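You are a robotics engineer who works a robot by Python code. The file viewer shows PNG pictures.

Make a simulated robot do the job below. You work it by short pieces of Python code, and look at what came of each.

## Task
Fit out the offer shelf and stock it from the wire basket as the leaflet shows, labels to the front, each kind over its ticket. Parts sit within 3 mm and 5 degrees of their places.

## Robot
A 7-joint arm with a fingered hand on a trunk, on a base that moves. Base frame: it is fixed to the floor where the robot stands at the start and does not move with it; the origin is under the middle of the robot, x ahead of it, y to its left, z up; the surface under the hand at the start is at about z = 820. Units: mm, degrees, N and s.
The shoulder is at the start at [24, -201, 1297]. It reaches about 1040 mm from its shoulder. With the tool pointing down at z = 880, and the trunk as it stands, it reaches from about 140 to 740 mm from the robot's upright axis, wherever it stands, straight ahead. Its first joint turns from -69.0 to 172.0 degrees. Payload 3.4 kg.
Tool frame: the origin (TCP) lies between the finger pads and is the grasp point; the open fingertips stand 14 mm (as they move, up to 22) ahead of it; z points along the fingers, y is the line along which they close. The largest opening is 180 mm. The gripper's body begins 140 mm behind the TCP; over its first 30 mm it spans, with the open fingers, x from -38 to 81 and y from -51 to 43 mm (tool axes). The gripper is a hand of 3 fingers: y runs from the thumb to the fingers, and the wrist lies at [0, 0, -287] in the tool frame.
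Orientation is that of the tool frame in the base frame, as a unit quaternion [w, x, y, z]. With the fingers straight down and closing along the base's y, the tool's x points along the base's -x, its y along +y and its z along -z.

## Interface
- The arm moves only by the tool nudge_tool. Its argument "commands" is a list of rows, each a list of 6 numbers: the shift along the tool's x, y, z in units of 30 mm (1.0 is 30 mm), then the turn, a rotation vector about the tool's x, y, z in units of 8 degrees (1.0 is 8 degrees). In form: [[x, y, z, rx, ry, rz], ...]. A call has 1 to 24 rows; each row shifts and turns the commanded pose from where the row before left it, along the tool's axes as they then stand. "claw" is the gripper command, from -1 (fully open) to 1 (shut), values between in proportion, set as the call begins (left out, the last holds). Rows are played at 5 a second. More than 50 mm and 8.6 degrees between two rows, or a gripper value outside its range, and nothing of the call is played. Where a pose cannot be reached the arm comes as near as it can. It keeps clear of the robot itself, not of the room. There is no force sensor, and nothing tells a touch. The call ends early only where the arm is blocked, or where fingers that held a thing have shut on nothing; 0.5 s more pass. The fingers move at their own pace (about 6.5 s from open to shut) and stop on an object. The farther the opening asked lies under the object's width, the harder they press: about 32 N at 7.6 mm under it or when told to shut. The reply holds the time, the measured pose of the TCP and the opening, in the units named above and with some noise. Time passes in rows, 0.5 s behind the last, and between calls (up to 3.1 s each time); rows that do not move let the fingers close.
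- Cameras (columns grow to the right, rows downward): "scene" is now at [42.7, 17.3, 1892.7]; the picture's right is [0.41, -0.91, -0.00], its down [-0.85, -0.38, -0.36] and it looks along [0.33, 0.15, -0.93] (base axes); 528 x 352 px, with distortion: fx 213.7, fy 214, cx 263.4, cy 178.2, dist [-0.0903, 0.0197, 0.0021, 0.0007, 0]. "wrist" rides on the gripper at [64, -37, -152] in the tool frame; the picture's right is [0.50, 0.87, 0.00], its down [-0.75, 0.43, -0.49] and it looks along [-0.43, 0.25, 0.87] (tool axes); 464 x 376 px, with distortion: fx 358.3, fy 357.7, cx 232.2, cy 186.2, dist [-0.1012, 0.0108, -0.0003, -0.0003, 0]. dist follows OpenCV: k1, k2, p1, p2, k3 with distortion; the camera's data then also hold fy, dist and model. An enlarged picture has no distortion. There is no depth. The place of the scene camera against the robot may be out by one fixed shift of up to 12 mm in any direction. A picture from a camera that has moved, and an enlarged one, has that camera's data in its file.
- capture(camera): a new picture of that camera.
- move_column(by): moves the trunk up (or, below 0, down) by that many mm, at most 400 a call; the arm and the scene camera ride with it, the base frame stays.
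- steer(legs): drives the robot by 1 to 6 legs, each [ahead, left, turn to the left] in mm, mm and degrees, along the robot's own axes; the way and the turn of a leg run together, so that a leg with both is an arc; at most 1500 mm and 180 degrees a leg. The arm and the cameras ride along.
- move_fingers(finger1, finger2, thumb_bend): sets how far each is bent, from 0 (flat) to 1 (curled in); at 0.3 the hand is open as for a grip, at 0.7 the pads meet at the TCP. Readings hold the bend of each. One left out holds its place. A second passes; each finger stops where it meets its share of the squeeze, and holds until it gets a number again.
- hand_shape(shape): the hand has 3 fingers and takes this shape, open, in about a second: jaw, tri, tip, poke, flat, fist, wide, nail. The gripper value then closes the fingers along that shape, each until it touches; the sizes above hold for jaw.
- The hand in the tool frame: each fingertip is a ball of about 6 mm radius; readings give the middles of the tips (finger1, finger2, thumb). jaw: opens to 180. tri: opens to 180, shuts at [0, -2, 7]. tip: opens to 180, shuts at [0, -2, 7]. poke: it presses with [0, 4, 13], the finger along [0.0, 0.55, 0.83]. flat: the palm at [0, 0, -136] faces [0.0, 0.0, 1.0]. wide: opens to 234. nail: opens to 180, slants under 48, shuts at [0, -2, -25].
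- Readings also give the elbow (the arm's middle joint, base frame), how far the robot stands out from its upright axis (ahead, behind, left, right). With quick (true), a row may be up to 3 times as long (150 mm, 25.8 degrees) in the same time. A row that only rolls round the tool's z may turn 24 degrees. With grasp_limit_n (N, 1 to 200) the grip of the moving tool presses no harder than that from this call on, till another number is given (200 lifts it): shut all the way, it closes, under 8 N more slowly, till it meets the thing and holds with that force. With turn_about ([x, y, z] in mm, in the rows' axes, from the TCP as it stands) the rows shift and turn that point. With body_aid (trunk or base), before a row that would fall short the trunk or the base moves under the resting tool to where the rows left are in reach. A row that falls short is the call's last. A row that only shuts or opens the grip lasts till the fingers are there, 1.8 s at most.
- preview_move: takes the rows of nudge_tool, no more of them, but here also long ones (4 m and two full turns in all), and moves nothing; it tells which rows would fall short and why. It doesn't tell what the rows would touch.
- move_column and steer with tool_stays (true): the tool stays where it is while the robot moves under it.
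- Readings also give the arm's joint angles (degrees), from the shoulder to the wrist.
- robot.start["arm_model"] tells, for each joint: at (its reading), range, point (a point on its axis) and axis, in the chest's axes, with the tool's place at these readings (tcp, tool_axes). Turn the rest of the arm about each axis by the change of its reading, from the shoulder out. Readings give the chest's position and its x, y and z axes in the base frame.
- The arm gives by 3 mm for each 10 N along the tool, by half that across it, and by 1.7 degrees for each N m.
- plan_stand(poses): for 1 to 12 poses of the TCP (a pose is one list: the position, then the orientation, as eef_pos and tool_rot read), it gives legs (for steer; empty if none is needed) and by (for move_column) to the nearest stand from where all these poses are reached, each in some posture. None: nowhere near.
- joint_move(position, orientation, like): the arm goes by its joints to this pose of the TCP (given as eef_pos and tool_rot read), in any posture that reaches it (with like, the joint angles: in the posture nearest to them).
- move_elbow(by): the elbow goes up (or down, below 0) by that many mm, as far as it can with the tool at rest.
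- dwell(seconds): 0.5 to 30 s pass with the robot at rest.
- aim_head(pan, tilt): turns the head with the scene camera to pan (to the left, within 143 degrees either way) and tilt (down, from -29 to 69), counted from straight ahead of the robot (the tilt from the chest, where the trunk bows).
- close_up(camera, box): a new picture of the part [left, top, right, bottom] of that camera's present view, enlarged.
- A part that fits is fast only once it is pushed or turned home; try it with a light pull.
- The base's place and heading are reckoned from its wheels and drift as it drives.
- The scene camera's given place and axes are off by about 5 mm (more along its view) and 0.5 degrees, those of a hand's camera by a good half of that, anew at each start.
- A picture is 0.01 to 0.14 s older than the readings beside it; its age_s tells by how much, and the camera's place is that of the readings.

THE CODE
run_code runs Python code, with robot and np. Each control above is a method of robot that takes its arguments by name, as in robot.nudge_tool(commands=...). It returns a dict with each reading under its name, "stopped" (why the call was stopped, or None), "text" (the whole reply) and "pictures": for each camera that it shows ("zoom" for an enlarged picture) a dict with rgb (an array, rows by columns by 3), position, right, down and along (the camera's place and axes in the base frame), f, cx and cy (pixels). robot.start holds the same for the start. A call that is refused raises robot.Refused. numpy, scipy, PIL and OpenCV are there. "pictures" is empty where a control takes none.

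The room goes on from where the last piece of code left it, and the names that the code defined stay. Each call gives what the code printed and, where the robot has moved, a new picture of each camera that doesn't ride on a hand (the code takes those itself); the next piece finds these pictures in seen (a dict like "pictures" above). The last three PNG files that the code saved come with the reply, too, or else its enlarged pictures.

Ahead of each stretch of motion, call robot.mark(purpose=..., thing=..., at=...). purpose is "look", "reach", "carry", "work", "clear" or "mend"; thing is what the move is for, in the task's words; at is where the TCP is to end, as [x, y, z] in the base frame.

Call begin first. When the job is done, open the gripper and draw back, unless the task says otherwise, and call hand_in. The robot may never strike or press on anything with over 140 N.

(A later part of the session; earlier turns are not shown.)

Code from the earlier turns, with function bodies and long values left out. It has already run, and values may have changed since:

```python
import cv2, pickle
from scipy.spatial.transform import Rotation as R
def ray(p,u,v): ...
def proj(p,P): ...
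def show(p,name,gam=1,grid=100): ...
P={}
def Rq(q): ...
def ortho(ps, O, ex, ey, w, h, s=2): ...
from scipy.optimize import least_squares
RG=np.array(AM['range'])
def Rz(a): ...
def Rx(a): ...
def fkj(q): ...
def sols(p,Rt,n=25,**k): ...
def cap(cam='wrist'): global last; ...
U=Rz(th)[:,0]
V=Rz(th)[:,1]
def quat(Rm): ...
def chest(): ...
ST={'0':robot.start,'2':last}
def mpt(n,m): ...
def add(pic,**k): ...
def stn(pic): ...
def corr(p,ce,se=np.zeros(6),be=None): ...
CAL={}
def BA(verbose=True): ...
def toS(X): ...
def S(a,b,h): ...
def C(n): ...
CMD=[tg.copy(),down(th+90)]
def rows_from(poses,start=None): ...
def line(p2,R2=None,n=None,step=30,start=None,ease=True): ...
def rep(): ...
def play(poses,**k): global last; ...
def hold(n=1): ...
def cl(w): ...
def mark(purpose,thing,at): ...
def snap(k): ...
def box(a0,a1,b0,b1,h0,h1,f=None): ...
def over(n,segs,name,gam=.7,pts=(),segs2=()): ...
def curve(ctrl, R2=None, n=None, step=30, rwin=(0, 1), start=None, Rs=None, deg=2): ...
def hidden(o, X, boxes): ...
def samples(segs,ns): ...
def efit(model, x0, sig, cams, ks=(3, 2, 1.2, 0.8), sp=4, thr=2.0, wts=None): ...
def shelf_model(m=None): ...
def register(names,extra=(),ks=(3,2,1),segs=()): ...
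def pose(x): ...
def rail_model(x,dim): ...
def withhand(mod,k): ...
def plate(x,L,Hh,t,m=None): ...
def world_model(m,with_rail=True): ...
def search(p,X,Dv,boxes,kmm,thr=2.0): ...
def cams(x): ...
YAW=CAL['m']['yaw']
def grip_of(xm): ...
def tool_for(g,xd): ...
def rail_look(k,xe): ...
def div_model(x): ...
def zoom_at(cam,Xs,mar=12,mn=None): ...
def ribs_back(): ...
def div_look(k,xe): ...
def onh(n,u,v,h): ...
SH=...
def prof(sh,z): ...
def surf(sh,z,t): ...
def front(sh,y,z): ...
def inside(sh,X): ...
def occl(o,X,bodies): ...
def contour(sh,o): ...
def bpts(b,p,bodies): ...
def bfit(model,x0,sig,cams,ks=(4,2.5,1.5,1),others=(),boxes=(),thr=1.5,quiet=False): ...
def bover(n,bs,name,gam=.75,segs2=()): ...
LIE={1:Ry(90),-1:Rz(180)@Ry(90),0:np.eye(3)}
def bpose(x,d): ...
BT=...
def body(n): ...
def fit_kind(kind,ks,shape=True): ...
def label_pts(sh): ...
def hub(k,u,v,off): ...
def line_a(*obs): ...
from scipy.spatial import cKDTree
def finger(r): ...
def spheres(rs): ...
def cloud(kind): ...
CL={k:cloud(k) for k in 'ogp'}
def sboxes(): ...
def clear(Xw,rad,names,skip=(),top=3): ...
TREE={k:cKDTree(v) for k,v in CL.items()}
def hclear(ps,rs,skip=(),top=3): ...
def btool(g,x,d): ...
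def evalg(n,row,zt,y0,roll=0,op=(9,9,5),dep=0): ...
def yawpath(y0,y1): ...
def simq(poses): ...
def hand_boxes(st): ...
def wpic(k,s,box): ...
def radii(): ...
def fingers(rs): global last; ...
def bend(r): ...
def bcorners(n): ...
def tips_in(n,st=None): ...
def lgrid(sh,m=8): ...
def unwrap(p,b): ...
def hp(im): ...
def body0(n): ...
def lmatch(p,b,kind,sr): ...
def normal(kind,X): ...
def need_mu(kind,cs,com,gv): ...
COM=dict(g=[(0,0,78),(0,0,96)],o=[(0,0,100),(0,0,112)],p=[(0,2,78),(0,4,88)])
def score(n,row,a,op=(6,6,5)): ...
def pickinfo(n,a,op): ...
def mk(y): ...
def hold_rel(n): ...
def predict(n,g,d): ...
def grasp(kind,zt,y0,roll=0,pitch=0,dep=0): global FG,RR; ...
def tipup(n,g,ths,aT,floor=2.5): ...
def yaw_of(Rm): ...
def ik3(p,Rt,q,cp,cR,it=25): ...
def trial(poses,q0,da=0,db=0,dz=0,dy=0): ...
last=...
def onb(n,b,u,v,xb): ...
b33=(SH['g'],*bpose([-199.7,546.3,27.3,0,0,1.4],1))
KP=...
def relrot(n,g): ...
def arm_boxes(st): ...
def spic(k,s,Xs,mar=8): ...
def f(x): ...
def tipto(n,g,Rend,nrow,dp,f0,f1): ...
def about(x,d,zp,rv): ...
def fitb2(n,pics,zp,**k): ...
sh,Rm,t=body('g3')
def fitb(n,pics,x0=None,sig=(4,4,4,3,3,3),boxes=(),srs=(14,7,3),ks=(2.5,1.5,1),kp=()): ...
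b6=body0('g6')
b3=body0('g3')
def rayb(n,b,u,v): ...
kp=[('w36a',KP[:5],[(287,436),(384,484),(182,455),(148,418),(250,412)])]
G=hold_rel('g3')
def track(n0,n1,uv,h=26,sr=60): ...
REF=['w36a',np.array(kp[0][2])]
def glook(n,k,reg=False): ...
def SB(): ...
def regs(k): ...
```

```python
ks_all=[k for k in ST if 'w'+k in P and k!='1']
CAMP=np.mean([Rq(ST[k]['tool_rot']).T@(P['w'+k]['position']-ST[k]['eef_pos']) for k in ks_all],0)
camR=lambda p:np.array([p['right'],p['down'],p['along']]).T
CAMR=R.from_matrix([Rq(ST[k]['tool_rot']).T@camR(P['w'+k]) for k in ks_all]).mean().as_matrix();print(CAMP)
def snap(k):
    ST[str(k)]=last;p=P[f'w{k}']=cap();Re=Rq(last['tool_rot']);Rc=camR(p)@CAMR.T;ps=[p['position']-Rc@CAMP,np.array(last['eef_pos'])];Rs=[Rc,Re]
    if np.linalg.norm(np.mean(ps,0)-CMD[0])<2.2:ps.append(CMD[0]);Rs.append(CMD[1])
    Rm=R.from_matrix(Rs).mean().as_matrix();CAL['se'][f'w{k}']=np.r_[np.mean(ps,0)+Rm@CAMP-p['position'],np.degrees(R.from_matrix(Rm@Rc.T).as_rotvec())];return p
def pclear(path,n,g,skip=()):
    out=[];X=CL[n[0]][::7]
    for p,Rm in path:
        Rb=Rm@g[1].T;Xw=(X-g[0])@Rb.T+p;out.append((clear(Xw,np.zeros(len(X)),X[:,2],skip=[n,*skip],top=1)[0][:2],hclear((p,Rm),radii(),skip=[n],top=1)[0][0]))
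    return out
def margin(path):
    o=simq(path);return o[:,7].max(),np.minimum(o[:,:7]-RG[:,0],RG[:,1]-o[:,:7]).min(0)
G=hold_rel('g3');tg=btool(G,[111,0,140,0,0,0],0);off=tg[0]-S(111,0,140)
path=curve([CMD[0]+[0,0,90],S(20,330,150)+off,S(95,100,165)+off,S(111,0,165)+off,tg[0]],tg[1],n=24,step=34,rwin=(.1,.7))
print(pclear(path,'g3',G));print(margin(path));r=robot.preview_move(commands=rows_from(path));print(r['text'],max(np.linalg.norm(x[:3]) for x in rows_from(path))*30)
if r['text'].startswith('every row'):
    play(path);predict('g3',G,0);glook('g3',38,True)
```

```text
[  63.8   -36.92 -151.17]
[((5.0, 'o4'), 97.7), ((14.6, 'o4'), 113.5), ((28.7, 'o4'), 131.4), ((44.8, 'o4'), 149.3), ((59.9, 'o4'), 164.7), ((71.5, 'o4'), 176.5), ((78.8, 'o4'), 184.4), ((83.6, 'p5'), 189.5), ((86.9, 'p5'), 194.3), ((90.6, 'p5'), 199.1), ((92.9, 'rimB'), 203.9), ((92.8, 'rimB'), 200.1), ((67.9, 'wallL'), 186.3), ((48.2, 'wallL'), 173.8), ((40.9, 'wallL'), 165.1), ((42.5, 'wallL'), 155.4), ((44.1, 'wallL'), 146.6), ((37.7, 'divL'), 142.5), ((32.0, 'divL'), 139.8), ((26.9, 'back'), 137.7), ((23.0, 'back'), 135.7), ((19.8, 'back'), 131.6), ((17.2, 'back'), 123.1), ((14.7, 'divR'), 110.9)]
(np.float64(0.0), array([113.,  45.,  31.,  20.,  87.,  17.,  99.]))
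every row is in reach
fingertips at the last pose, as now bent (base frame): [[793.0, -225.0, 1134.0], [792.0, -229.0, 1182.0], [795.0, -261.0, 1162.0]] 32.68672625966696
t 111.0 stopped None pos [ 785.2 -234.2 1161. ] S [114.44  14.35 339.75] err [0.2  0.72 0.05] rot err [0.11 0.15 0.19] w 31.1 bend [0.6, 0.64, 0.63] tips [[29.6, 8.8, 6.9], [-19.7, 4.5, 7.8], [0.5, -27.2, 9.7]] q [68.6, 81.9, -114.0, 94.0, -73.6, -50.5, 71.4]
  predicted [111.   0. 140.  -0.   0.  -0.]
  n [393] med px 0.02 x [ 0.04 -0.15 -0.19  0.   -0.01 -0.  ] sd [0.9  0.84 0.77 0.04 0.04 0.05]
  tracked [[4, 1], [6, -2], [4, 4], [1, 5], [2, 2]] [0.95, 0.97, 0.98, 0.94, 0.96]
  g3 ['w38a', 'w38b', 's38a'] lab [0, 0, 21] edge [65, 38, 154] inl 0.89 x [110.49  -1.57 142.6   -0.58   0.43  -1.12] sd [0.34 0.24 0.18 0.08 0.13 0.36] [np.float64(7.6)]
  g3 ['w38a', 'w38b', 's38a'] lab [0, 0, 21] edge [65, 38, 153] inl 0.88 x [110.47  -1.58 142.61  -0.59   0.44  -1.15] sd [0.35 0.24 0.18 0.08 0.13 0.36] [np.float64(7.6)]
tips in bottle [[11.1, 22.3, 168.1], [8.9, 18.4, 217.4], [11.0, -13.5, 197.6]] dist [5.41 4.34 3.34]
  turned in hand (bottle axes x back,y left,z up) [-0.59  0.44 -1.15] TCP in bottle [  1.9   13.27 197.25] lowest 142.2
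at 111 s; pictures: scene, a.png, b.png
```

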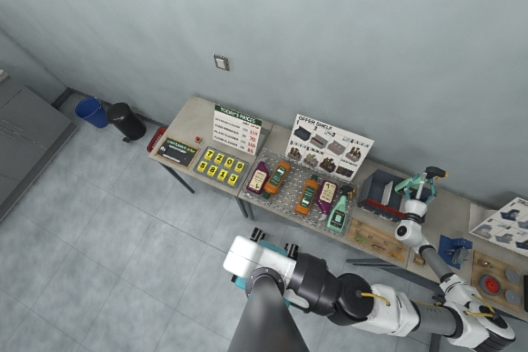

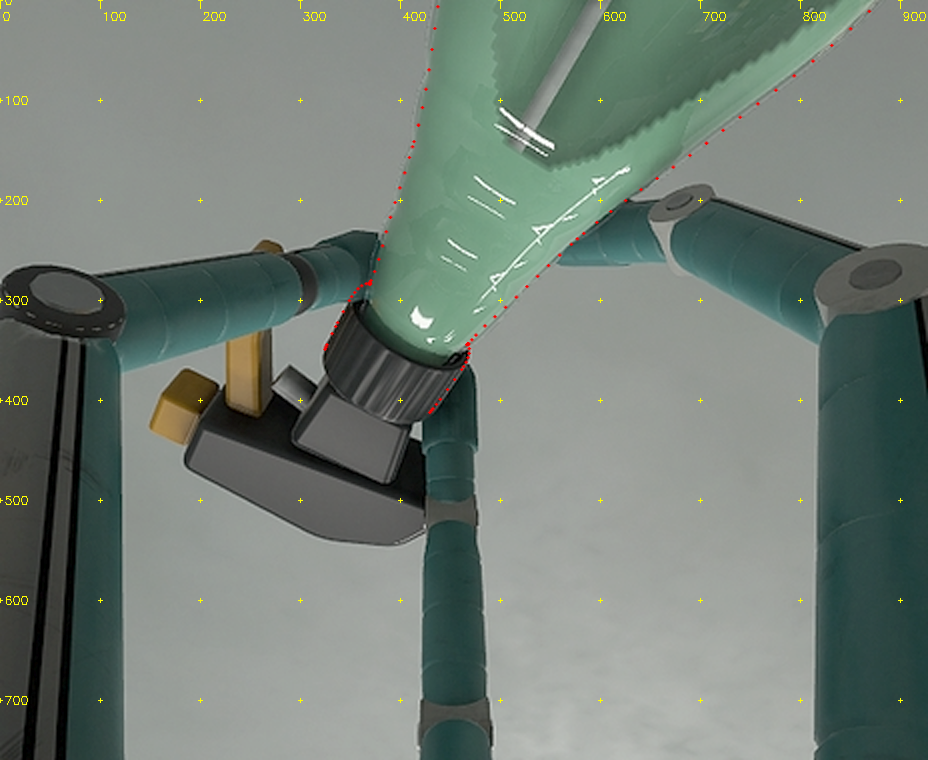

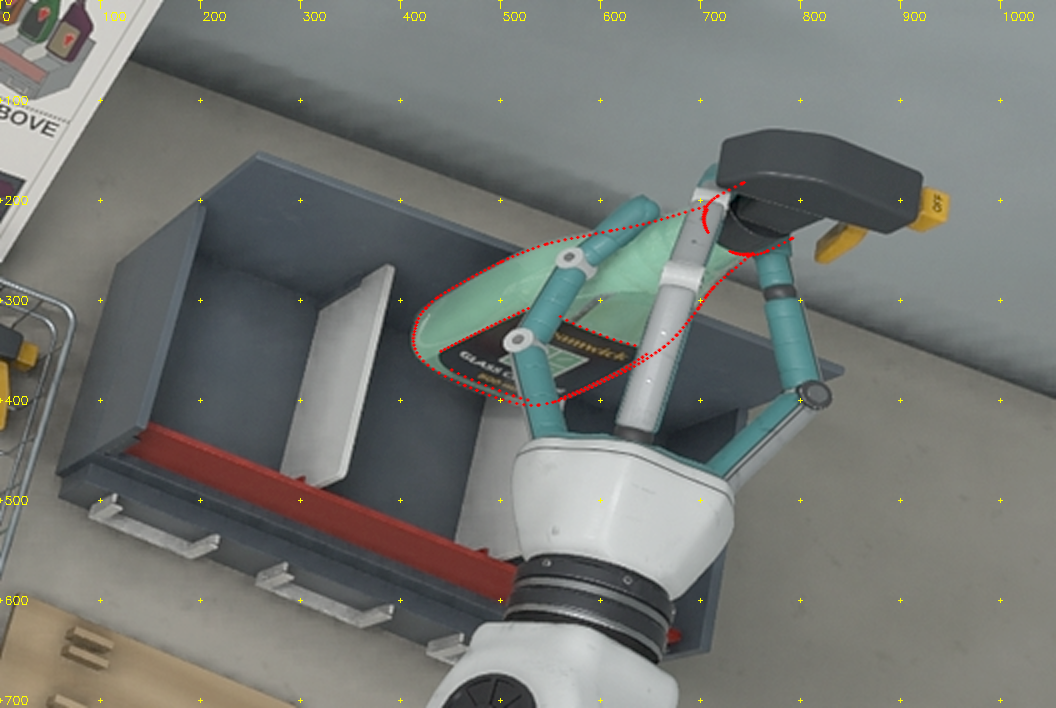

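```python
G=hold_rel('g3');play(line(*btool(G,[115,0,65,0,0,0],0),n=7));predict('g3',G,0);glook('g3',39,True)
```

```text
t 113.0 stopped None pos [ 789.6 -234.8 1083.4] S [118.76  13.32 262.15] err [ 1.85  0.23 -0.11] rot err [ 0.29  0.07 -0.29] w 31.1 bend [0.6, 0.64, 0.63] tips [[29.6, 8.8, 6.9], [-19.7, 4.5, 7.8], [0.5, -27.2, 9.7]] q [63.8, 72.9, -119.1, 82.4, -75.0, -59.5, 79.4]
  predicted [115.   0.  65.  -0.  -0.   0.]
  n [461] med px 0.02 x [ 0.   -0.07  0.21  0.02 -0.01 -0.04] sd [0.83 0.73 0.67 0.04 0.04 0.04]
  tracked [[4, 1], [6, -2], [4, 4], [1, 5], [2, 2]] [0.94, 0.97, 0.97, 0.93, 0.96]
  g3 ['w39a', 'w39b', 's39a'] lab [0, 0, 19] edge [66, 39, 136] inl 0.85 x [115.88  -1.42  65.1   -0.11  -0.13  -0.46] sd [0.34 0.27 0.16 0.09 0.12 0.36] [np.float64(8.1)]
  g3 ['w39a', 'w39b', 's39a'] lab [0, 0, 18] edge [66, 39, 134] inl 0.84 x [115.95  -1.56  65.11  -0.14  -0.15  -0.55] sd [0.35 0.28 0.17 0.09 0.12 0.37] [np.float64(8.1)]
tips in bottle [[12.1, 22.9, 167.9], [10.0, 18.7, 217.2], [12.1, -13.1, 197.2]] dist [6.33 4.75 3.73]
  turned in hand (bottle axes x back,y left,z up) [-0.14 -0.15 -0.55] TCP in bottle [  1.34  14.34 197.18] lowest 65.0
at 113 s; pictures: scene, a.png, b.png
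```

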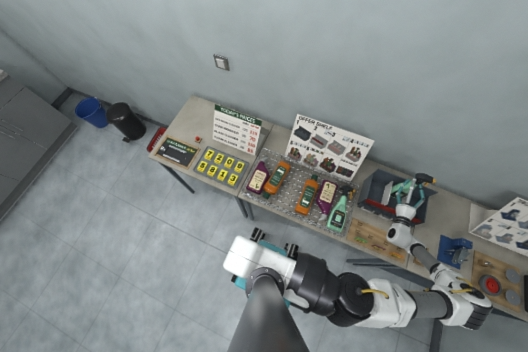

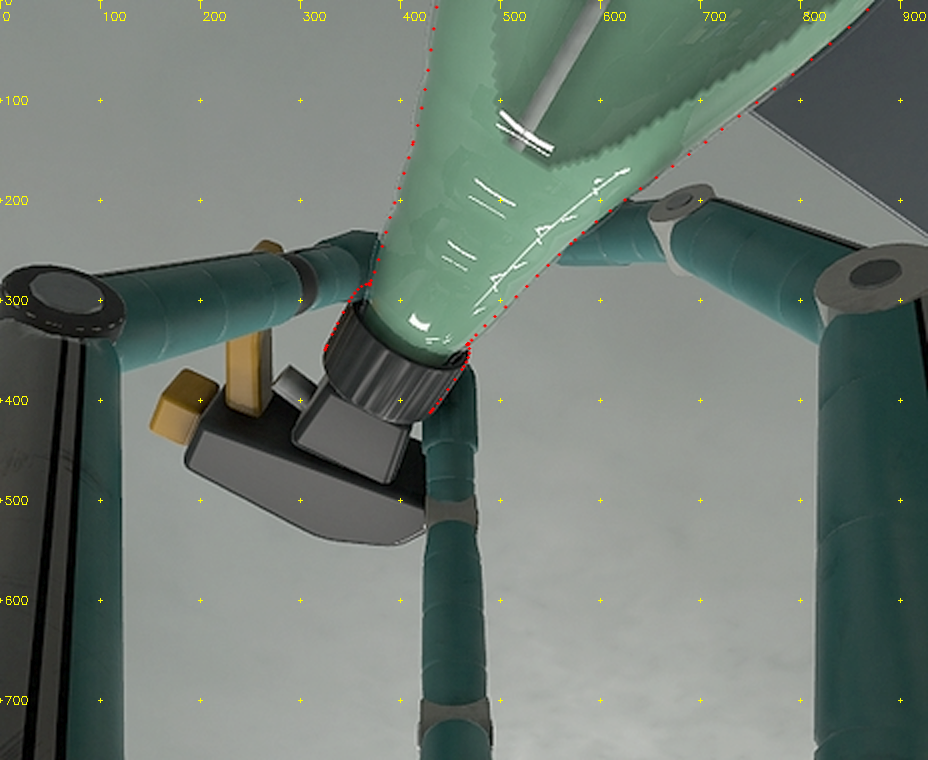

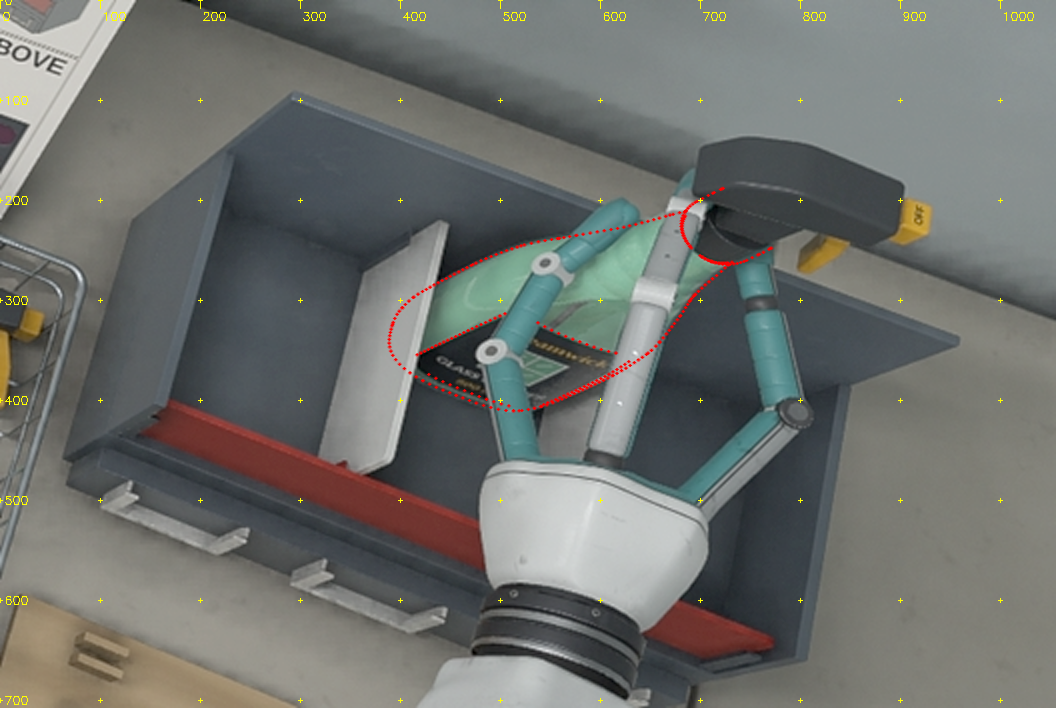

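```python
G=hold_rel('g3');BT['g3'][1][:2]=[115.5,-1.1];G=hold_rel('g3')
play(line(*btool(G,[115,0,56.5,0,0,0],0),n=3));predict('g3',G,0);BT['g3'][1][2]=58;glook('g3',40,True)
def trib(*o):
    A=np.zeros((3,3));bb=np.zeros(3)
    for a in o:oo,d=rayb(*a);M=np.eye(3)-np.outer(d,d);A+=M;bb+=M@oo
    return np.linalg.solve(A,bb)
print('trigger tip',trib(('w1a',b6,241,340),('w0k1',b6,230,472)),onb('w1a',b6,241,338,-2),onb('w20b',b3,400,120,-2) if 0 else '', 'tail',onb('w1a',b6,401,522,-12))
sh,Rm,t=b6;show(ortho([C('w1a')],t+Rm@[-10,60,280],-Rm[:,1],-Rm[:,2],120,120,5),'c.png',.6,50)
```

```text
t 113.9 stopped None pos [ 787.1 -235.1 1077.8] S [116.24  13.27 256.55] err [-0.49 -0.67  2.87] rot err [ 0.14 -0.09 -0.2 ] w 30.7 bend [0.6, 0.64, 0.63] tips [[29.6, 8.8, 6.9], [-19.7, 4.5, 7.8], [0.5, -27.2, 9.7]] q [63.2, 72.2, -119.3, 81.1, -75.9, -60.1, 80.8]
  predicted [115.    0.   56.5  -0.   -0.   -0. ]
  n [466] med px 0.42 x [ 0.05 -0.07  0.2   0.02 -0.01 -0.05] sd [0.83 0.73 0.67 0.04 0.04 0.04]
  tracked [[4, 2], [5, -2], [4, 5], [1, 6], [2, 3]] [0.93, 0.97, 0.98, 0.94, 0.95]
  g3 ['w40a', 'w40b', 's40a'] lab [0, 0, 16] edge [65, 37, 135] inl 0.84 x [114.94  -1.62  58.48  -0.32  -0.05   0.48] sd [0.32 0.24 0.16 0.08 0.11 0.35] [np.float64(8.4)]
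  g3 ['w40a', 'w40b', 's40a'] lab [0, 0, 16] edge [65, 37, 135] inl 0.84 x [114.96  -1.62  58.47  -0.32  -0.06   0.46] sd [0.32 0.24 0.16 0.08 0.11 0.34] [np.float64(8.4)]
tips in bottle [[10.6, 22.3, 169.0], [8.4, 18.0, 218.3], [10.3, -13.8, 198.2]] dist [5.3  3.5  3.12]
  turned in hand (bottle axes x back,y left,z up) [-0.32 -0.06  0.46] TCP in bottle [  2.17  14.4  195.29] lowest 58.3
trigger tip [ 24.87 -42.13 209.87] [ -2.   -38.51 201.21]  tail [-12.    34.52 230.15]
at 114 s; pictures: scene, a.png, b.png, c.png
```

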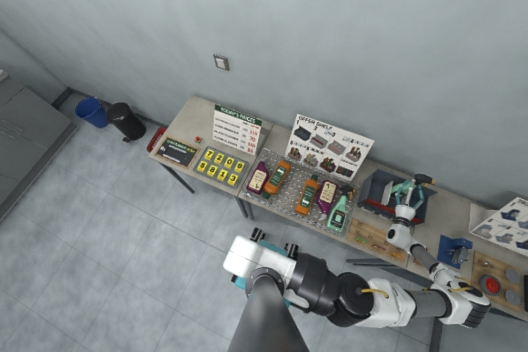

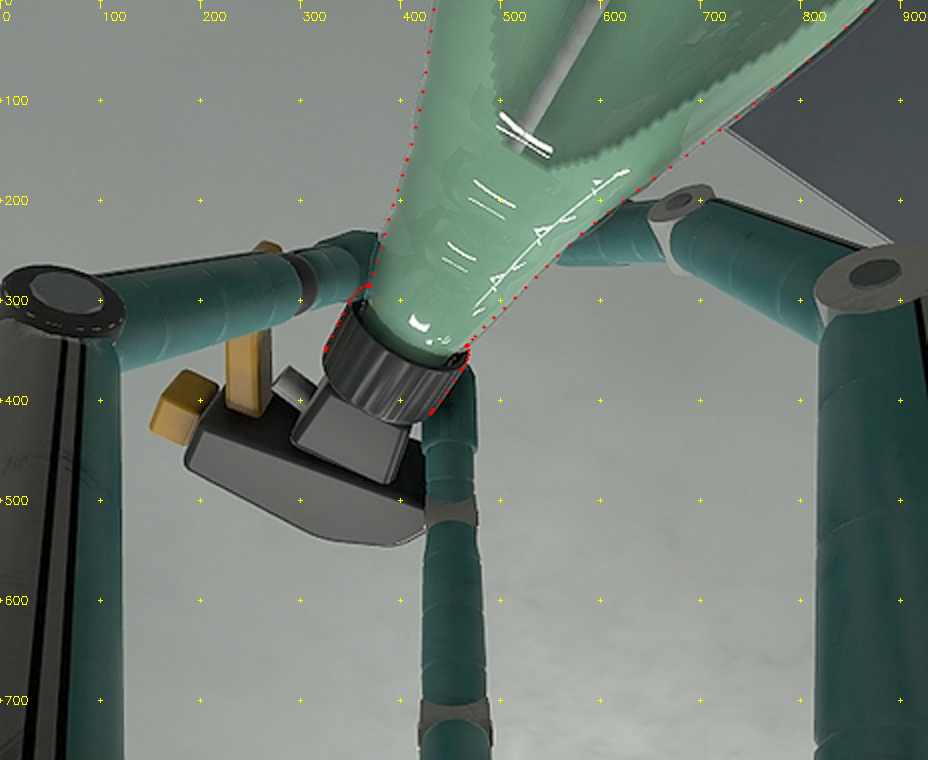

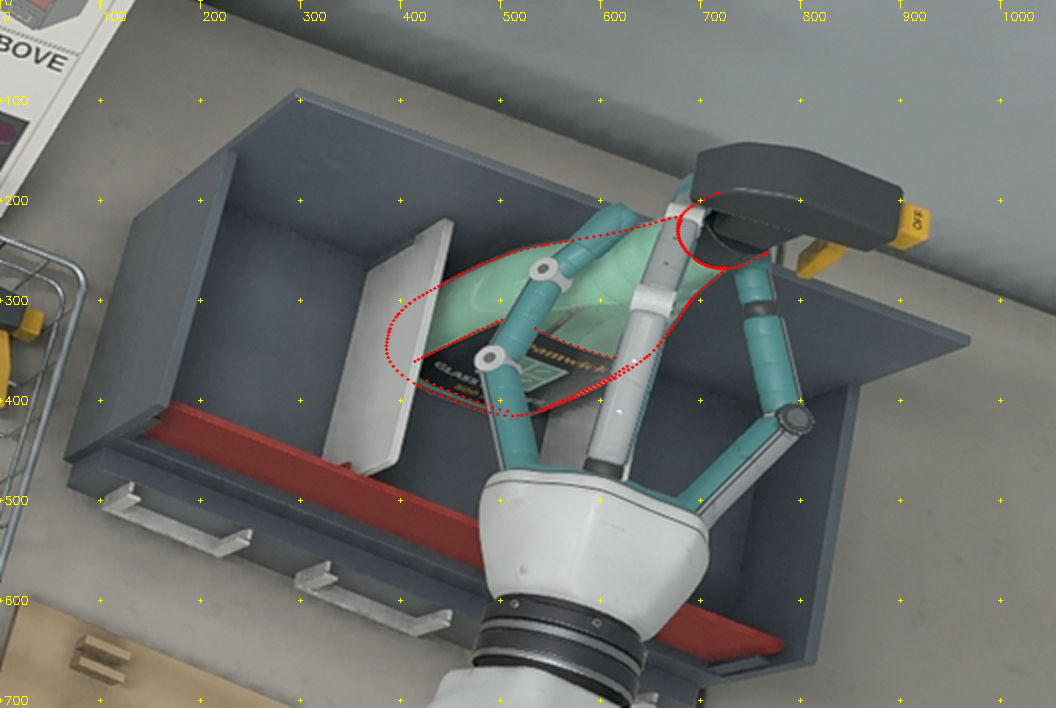

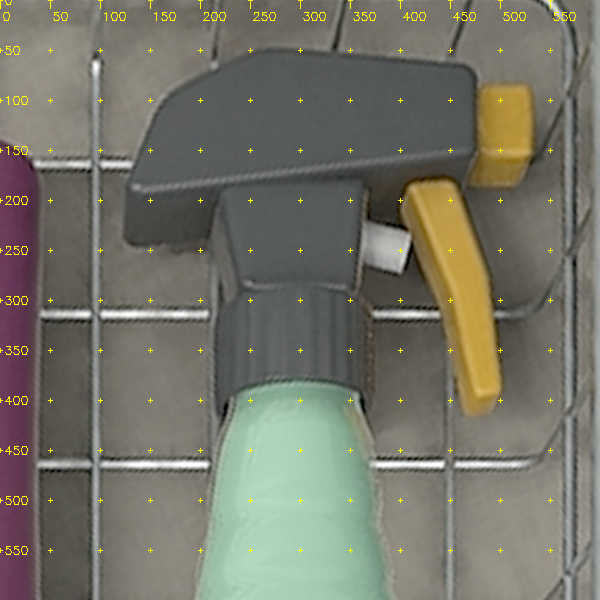

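```python
def cloud(kind):
    sh=SH[kind];Zg,Tg=np.meshgrid(np.arange(0,sh['z'][-1],2.),np.linspace(0,2*np.pi,110));X=surf(sh,Zg.ravel(),Tg.ravel())
    def blk(x,y,z):return np.stack(np.meshgrid(*[np.linspace(a,b,int((b-a)/3)+2) for a,b in(x,y,z)]),-1).reshape(-1,3)
    if kind=='g':X=np.r_[X,blk((-13,13),(-47,35),(242,269)),blk((-11,11),(-14,16),(221,242)),blk((-5,5),(-40,-33),(201,222)),blk((-5,5),(-38,-24),(222,242))]
    return X
CL['g']=cloud('g');TREE['g']=cKDTree(CL['g'])
mark('clear','glass cleaner (green spray bottle)',CMD[0]-90*U)
fingers([46,22.5,46])
BT['g3'][1][2:5]=[58.1,0,0]
snap(41);a=wpic(41,'a',[0,0,463,375]);bover(a,[body('g3')],'a.png');tips_in('g3')
path=curve([CMD[0]+4*V-[0,0,5]-3*U,CMD[0]+4*V-[0,0,5]-40*U,CMD[0]+10*V-100*U],step=15)
print([hclear(p,radii(),top=1)[0] for p in path])
c=spic(41,'a',bcorners('g3'),10);bover(c,[body('g3')],'b.png')
```

```text
t 115.4 stopped None pos [ 788.  -234.8 1075.4] S [117.17  13.48 254.15] err [ 0.41 -0.37  0.47] rot err [ 0.14 -0.09 -0.2 ] w 65.9 bend [0.53, 0.65, 0.5] tips [[42.5, 17.2, 6.9], [-17.7, 4.6, 5.6], [0.3, -52.8, 7.8]] q [63.0, 72.0, -119.3, 80.7, -75.9, -60.0, 81.0]
   radii [45.85 18.29 52.8 ] asked [46, 22.5, 46]
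tips in bottle [[12.4, 31.7, 154.0], [7.0, 19.6, 214.0], [8.2, -38.0, 196.5]] dist [10.65  4.6   5.53]
[(1.8, 'g3', 'th2'), (7.6, 'g3', 'th2'), (20.2, 'g3', 'f12'), (34.0, 'g3', 'f12'), (49.1, 'g3', 'f12'), (55.1, 'divL', 'f11'), (57.8, 'divL', 'f11')]
at 116 s; pictures: scene, a.png, b.png
```

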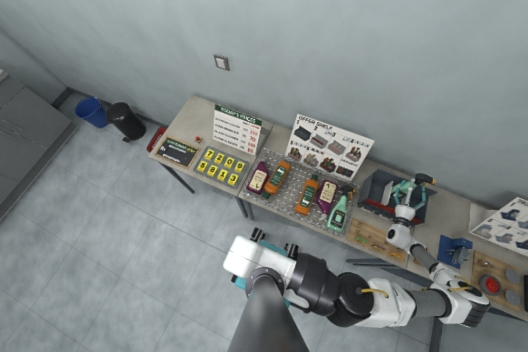

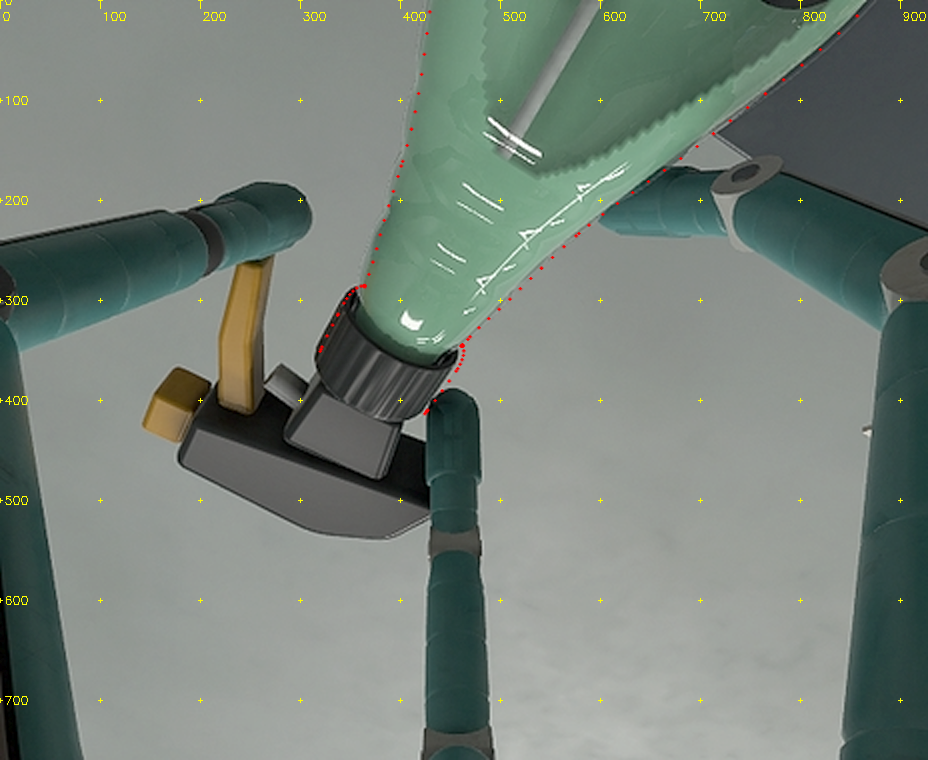

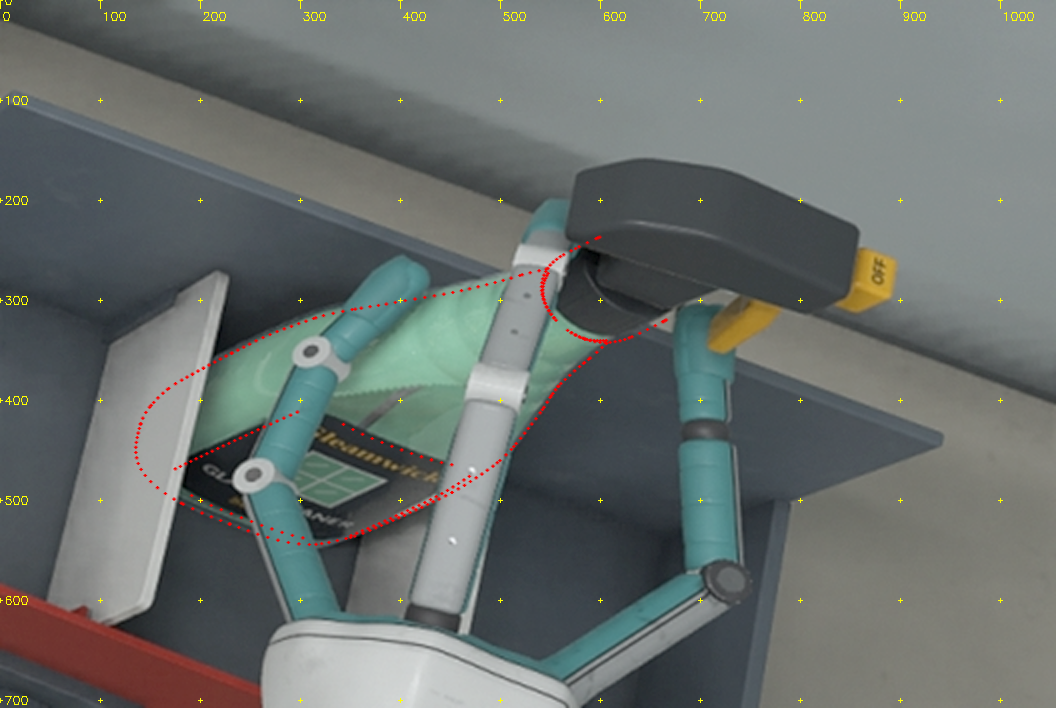

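```python
regs(41);CAL['se']['s41']
def standfit(n,pics,**k):
    x=np.array(BT[n][1],float);x[2:5]=[58.1,0,0];BT[n][0]=0
    for i in range(2):x=fitb(n,pics,x0=x,sig=(3,3,.05,.03,.03,3),boxes=SB(),**k);x[2:5]=[58.1,0,0]
    return x
x=standfit('g3',['s41a'])
uv=track(REF[0],'w41a',REF[1]);standfit('g3',['w41a'],kp=[('w41a',KP[:5],uv)])
BT['g3'][1]=x;bover('s41a',[body('g3')],'a.png',segs2=div_model([81.9,52.9,132.1,0,0,0])[0]+shelf_model()[0])
```

```text
n [460] med px 0.25 x [-0.04  0.01  0.21  0.02 -0.01 -0.04] sd [0.83 0.72 0.67 0.04 0.04 0.04]
  g3 ['s41a'] lab [31] edge [126] inl 0.84 x [116.88  -1.61  58.1   -0.01   0.03  -0.41] sd [0.14 0.17 0.05 0.03 0.03 0.36] []
  g3 ['s41a'] lab [31] edge [126] inl 0.84 x [116.88  -1.65  58.1   -0.01   0.03  -0.51] sd [0.14 0.18 0.05 0.03 0.03 0.36] []
  tracked [[-3, -2], [-3, -7], [-2, 2], [-5, 4], [-6, 0]] [0.92, 0.96, 0.96, 0.82, 0.95]
  g3 ['w41a'] lab [0] edge [89] inl 0.96 x [114.39  -2.63  58.11   0.01   0.     1.36] sd [0.35 0.14 0.05 0.03 0.03 0.78] [np.float64(7.4)]
  g3 ['w41a'] lab [0] edge [91] inl 0.96 x [114.4   -2.64  58.11   0.01   0.     1.4 ] sd [0.34 0.14 0.05 0.03 0.03 0.77] [np.float64(7.4)]
at 116 s; pictures: a.png
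```

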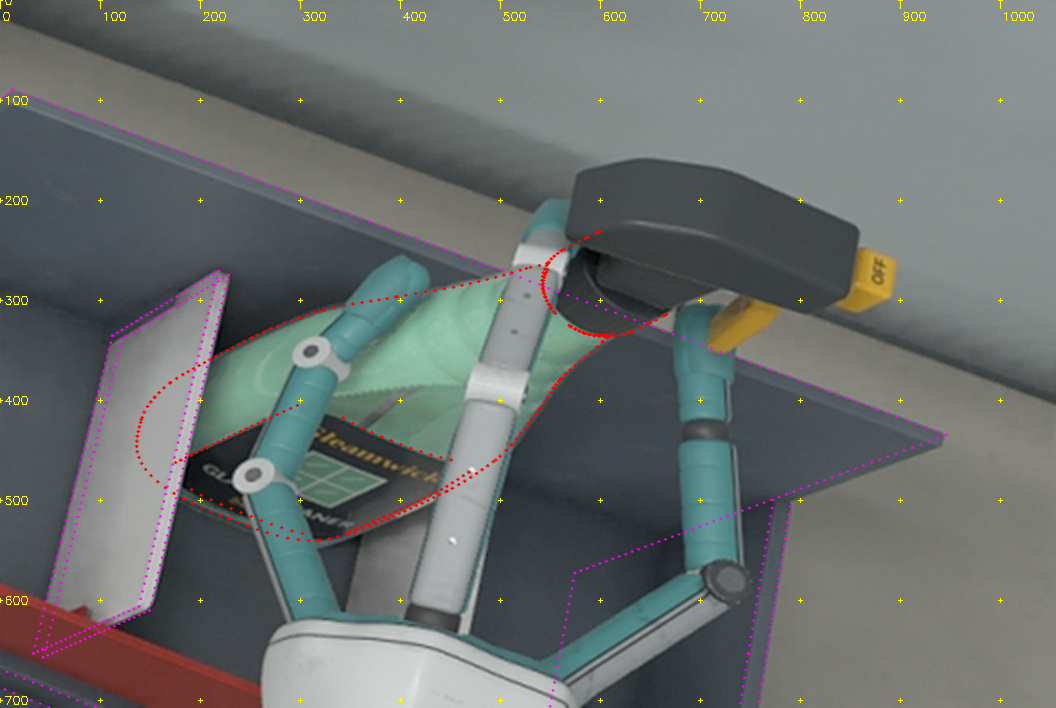

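```python
BT['g3'][1]=np.array([115.6,-2.1,58.1,0,0,0.]);BT['o4'][1]=np.array([-188.5,445.9,26.4,0,0,0.]);COM['o']=[(0,0,85),(0,0,108)]
for a in[(120,-24,7,0,-6),(124,-22,7,0,-6),(126,-22,5,0,-6),(122,-22,10,0,-6)]:
    print(*score('o4','back',a,(9,9,5)));pickinfo('o4',a,(8,8,2.5))
GO=(124,-22,7,0,-6);g,rs,pg=pickinfo('o4',GO,(8,8,2.5))
p1=curve([CMD[0]+5*V-[0,0,5]-3*U,CMD[0]+5*V-[0,0,5]-30*U,CMD[0]+8*V-[0,0,4]-60*U],n=4)
path=p1+curve([p1[-1][0]-50*U+20*V,S(0,300,260),pg[0]+[0,0,190],pg[0]+[0,0,55]],pg[1],start=p1[-1],n=20,step=36,rwin=(.08,.9))
print([hclear(p,radii(),top=1)[0][0] for p in path],margin(path));r=robot.preview_move(commands=rows_from(path));print(r['text'])
def lim(path):rw=np.array(rows_from(path));return (np.linalg.norm(rw[:,:3],axis=1).max()*30).round(1),(np.linalg.norm(rw[:,3:],axis=1).max()*8).round(1)
print(lim(path))
```

```text
0.24 0.08 (0.0, 'wallL', 'f10') (120, -24, 7, 0, -6) [27.5 48.  65. ] [[1.0, 98.0], [1.0, 164.0], [1.0, 112.0]]
[27.5 48.  65. ] [[(2.9, 'o4', 'f12'), (15.6, 'table', 'f12')], [(0.3, 'o4', 'f22'), (15.6, 'table', 'f22')], [(-0.7, 'p5', 'th2'), (0.4, 'o4', 'th2')]]
0.24 0.08 (2.2, 'wallL', 'f10') (124, -22, 7, 0, -6) [30.5 56.5 63. ] [[1.0, 100.0], [1.0, 176.0], [1.0, 116.0]]
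[30.5 56.5 63. ] [[(2.8, 'o4', 'f12'), (15.6, 'table', 'f12')], [(0.3, 'o4', 'f22'), (15.6, 'table', 'f22')], [(-1.4, 'p5', 'th2'), (0.4, 'o4', 'th2')]]
0.24 0.07 (2.0, 'wallL', 'f10') (126, -22, 5, 0, -6) [32.  51.5 63. ] [[1.0, 100.0], [1.0, 174.0], [1.0, 120.0]]
[32.  51.5 63. ] [[(2.5, 'o4', 'f12'), (15.6, 'table', 'f12')], [(0.6, 'o4', 'f22'), (15.6, 'table', 'f22')], [(-1.7, 'p5', 'th2'), (0.5, 'o4', 'th2')]]
0.23 0.09 (3.7, 'wallL', 'f10') (122, -22, 10, 0, -6) [29.  67.5 63.5] [[1.0, 100.0], [1.0, 186.0], [1.0, 112.0]]
[29.  67.5 63.5] [[(3.4, 'o4', 'f12'), (15.6, 'table', 'f12')], [(1.7, 'o4', 'f22'), (15.6, 'table', 'f22')], [(-0.6, 'p5', 'th2'), (0.5, 'o4', 'th2')]]
[30.5 56.5 63. ] [[(2.8, 'o4', 'f12'), (15.6, 'table', 'f12')], [(0.3, 'o4', 'f22'), (15.6, 'table', 'f22')], [(-1.4, 'p5', 'th2'), (0.4, 'o4', 'th2')]]
[2.6, 12.7, 27.0, 37.1, 49.1, 58.2, 74.0, 77.1, 81.6, 93.8, 110.1, 128.1, 133.5, 144.2, 159.1, 177.3, 194.9, 189.9, 177.4, 156.6, 92.0, 66.0, 43.6, 25.5] (np.float64(0.0), array([98., 55., 29.,  2., 85., 26., 91.]))
every row is in reach
fingertips at the last pose, as now bent (base frame): [[521.0, 218.0, 902.0], [592.0, 210.0, 902.0], [562.0, 148.0, 901.0]]
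(np.float64(34.1), np.float64(7.4))
at 116 s; pictures: scene
```

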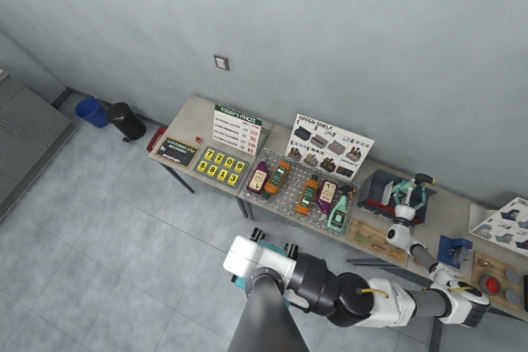

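```python
play(path[:4]);mark('reach','bathroom cleaner (orange bottle)',pg[0]);play(path[4:],claw=cl(100))
fingers(rs+[8,10,2.5])
snap(42);a=wpic(42,'a',[0,0,463,375]);x=fitb('o4',[a],sig=(3,3,.5,.5,.3,1));fitb('p5',[a],sig=(3,3,.5,.5,.3,1));bover(a,[body('o4'),body('p5')],'a.png');tips_in('o4')
regs(42);c=spic(42,'a',bcorners('g3'),6);standfit('g3',[c]);bover(c,[body('g3')],'b.png')
```

```text
t 117.8 stopped None pos [ 728.3 -232.7 1071.6] S [ 57.95  21.33 250.35] err [ 1.2  -0.43  0.67] rot err [ 0.05 -0.1  -0.12] w 65.8 bend [0.52, 0.63, 0.52] tips [[40.6, 23.8, 7.1], [-19.6, 11.0, 6.6], [0.2, -47.1, 6.9]] q [59.1, 77.0, -119.4, 88.4, -77.4, -65.0, 77.8]
t 122.8 stopped None pos [565.2 199.9 909.3] S [-62.61 467.67  88.05] err [ 1.91 -0.05  0.65] rot err [0.12 0.23 0.08] w 99.2 bend [0.48, 0.48, 0.48] tips [[48.3, 28.2, 6.7], [-48.9, 27.8, 8.0], [0.5, -55.4, 7.4]] q [72.0, 31.5, -106.6, 113.7, 64.6, -73.4, 4.9]
t 123.7 stopped None pos [565.  199.5 909.2] S [-62.84 467.29  87.95] err [ 1.71 -0.45  0.55] rot err [0.12 0.23 0.08] w 75.2 bend [0.56, 0.43, 0.44] tips [[32.8, 18.5, 7.3], [-58.4, 33.3, 8.1], [-0.4, -65.1, 6.5]] q [72.0, 31.5, -106.6, 113.7, 64.5, -73.4, 4.9]
   radii [37.66 67.23 65.1 ] asked [38.5 66.5 65.5]
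  o4 ['w42a'] lab [109] edge [212] inl 0.97 x [-188.71  445.41   25.59   -0.17   -0.02   -0.24] sd [0.1  0.15 0.41 0.22 0.11 0.06] []
  p5 ['w42a'] lab [37] edge [64] inl 0.96 x [ 51.17 347.94  26.2   -0.01   0.19   0.1 ] sd [0.32 0.18 0.36 0.3  0.23 0.14] []
tips in bottle [[-54.4, 43.7, 95.3], [-53.3, 47.4, 187.6], [-54.9, -43.3, 118.2]] dist [38.32 37.29 38.29]
  n [45] med px 0.0 x [-0.02  0.01 -0.01  0.    0.   -0.  ] sd [0.94 0.92 0.97 0.05 0.05 0.06]
  g3 ['s42a'] lab [46] edge [96] inl 0.9 x [114.45  -0.83  58.1   -0.    -0.03  -0.77] sd [0.15 0.15 0.05 0.03 0.03 0.34] []
  g3 ['s42a'] lab [46] edge [96] inl 0.9 x [114.45  -0.83  58.1   -0.    -0.03  -0.77] sd [0.14 0.15 0.05 0.03 0.03 0.34] []
at 124 s; pictures: scene, a.png, b.png
```

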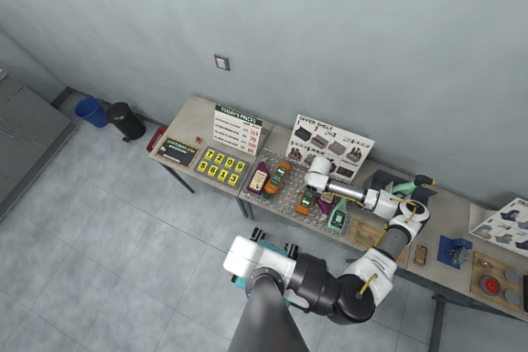

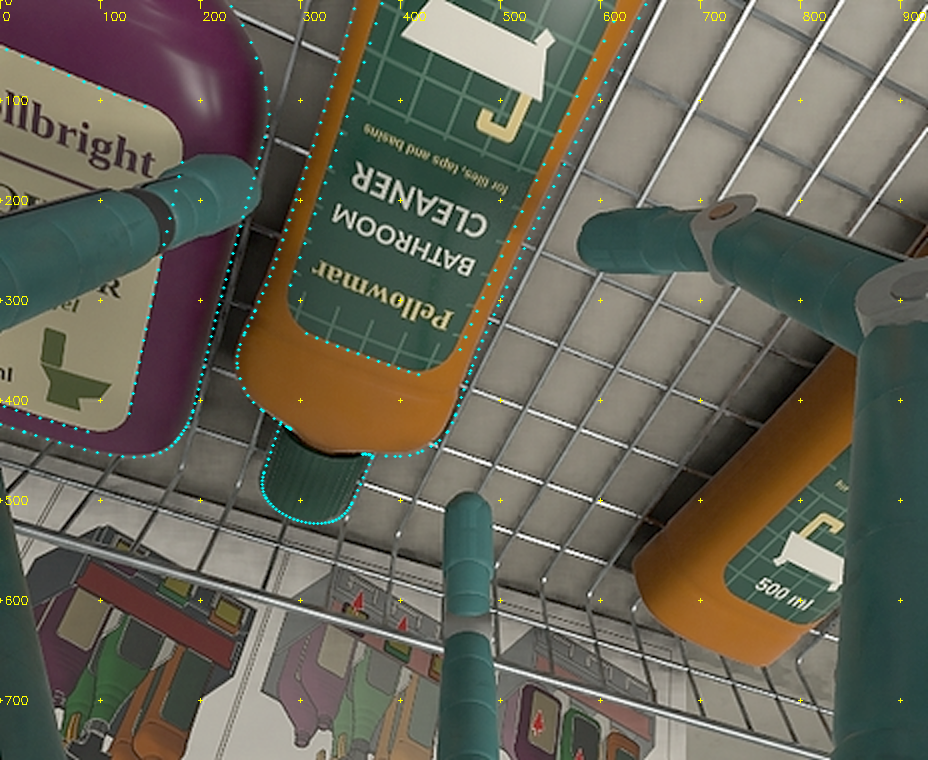

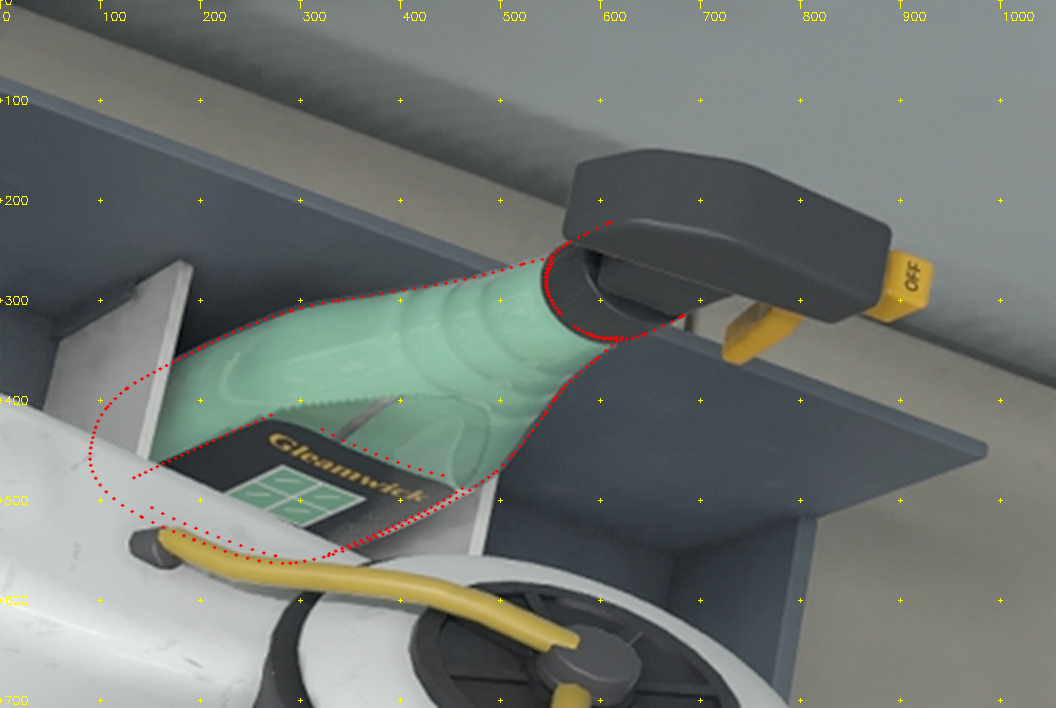

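```python
BT['g3'][1]=np.array([114.8,-1.3,58.1,0,0,-.5])
def blook(n,k,zp=110,reg=False,scene=True,img=True):
    snap(k);pics=[wpic(k,'a',[0,0,463,375])]
    if scene:pics.append(spic(k,'a',np.r_[bcorners(n),[S(0,0,58),S(0,100,58)]] if reg else bcorners(n),10))
    if reg:regs(k)
    fitb2(n,pics,zp,boxes=SB());tips_in(n)
    if img:
        for p,f in zip(pics,('a.png','b.png')):bover(p,[body(n)],f)
play(line(pg[0]-.5*V-[0,0,.5]-U,pg[1],n=5))
if np.abs(np.array(last['eef_pos'])-CMD[0]).max()<3.5:
    fingers(rs-[3,3,12]);blook('o4',43,scene=False);G=hold_rel('o4')
    mark('carry','bathroom cleaner (orange bottle)',S(109,128,182))
    play(line(CMD[0]+[0,0,16]+3*V,n=2));predict('o4',G,1);blook('o4',44);relrot('o4',G)
```

```text
t 125.2 stopped None pos [562.3 200.4 855.8] S [-65.44 468.44  34.55] err [-0.04  1.04  2.65] rot err [0.12 0.34 0.08] w 75.2 bend [0.56, 0.43, 0.44] tips [[32.8, 18.5, 7.3], [-58.4, 33.3, 8.1], [-0.4, -65.1, 6.5]] q [67.1, 29.6, -108.5, 108.0, 60.1, -69.6, 3.8]
t 126.6 stopped None pos [562.  200.5 854.5] S [-65.73 468.57  33.25] err [-0.34  1.14  1.35] rot err [ 0.35  0.11 -0.03] w 66.0 bend [0.6, 0.49, 0.48] tips [[21.5, 18.7, 7.9], [-47.9, 23.9, 7.4], [0.2, -58.3, 6.7]] q [67.0, 29.7, -108.5, 108.1, 59.8, -69.6, 4.0]
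   radii [28.49 53.53 58.3 ] asked [27.5 53.5 51. ]
  o4 ['w43a'] lab [119] edge [127] inl 1.0 x [-184.41  458.73   24.76   -0.3     0.08   -5.25] sd [0.11 0.13 0.46 0.21 0.19 0.06] []
  o4 ['w43a'] lab [119] edge [127] inl 0.99 x [-184.41  458.73   24.76   -0.32    0.08   -5.25] sd [0.11 0.13 0.45 0.21 0.18 0.06] []
tips in bottle [[-1.1, 40.1, 96.4], [-1.6, 43.1, 165.9], [-1.4, -37.6, 115.3]] dist [4.48 5.01 1.92]
t 127.7 stopped None pos [563.5 203.  869.9] S [-64.   470.92  48.65] err [1.45 0.66 0.75] rot err [0.12 0.11 0.08] w 64.7 bend [0.61, 0.49, 0.48] tips [[20.4, 19.0, 7.8], [-49.4, 23.5, 7.8], [-0.4, -58.6, 7.2]] q [68.8, 29.7, -108.3, 109.8, 61.2, -70.8, 4.8]
  predicted [-184.41  461.73   40.76   -0.32    0.08   -5.25]
  o4 ['w44a', 's44a'] lab [117, 65] edge [131, 129] inl 0.95 x [-181.93  462.88   29.45   -3.2    -3.86   -6.39] sd [0.14 0.13 0.48 0.22 0.19 0.06] []
  o4 ['w44a', 's44a'] lab [117, 65] edge [130, 129] inl 0.95 x [-181.88  462.9    29.29   -3.24   -3.92   -6.41] sd [0.14 0.13 0.48 0.22 0.19 0.07] []
tips in bottle [[-6.9, 39.8, 96.7], [-2.0, 43.9, 166.3], [-1.7, -37.8, 116.6]] dist [4.49 5.78 2.07]
  turned in hand (bottle axes x back,y left,z up) [ 1.17 -4.13 -2.74] TCP in bottle [-11.43  19.66 115.89] lowest 6.2
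at 128 s; pictures: scene, a.png, b.png
```

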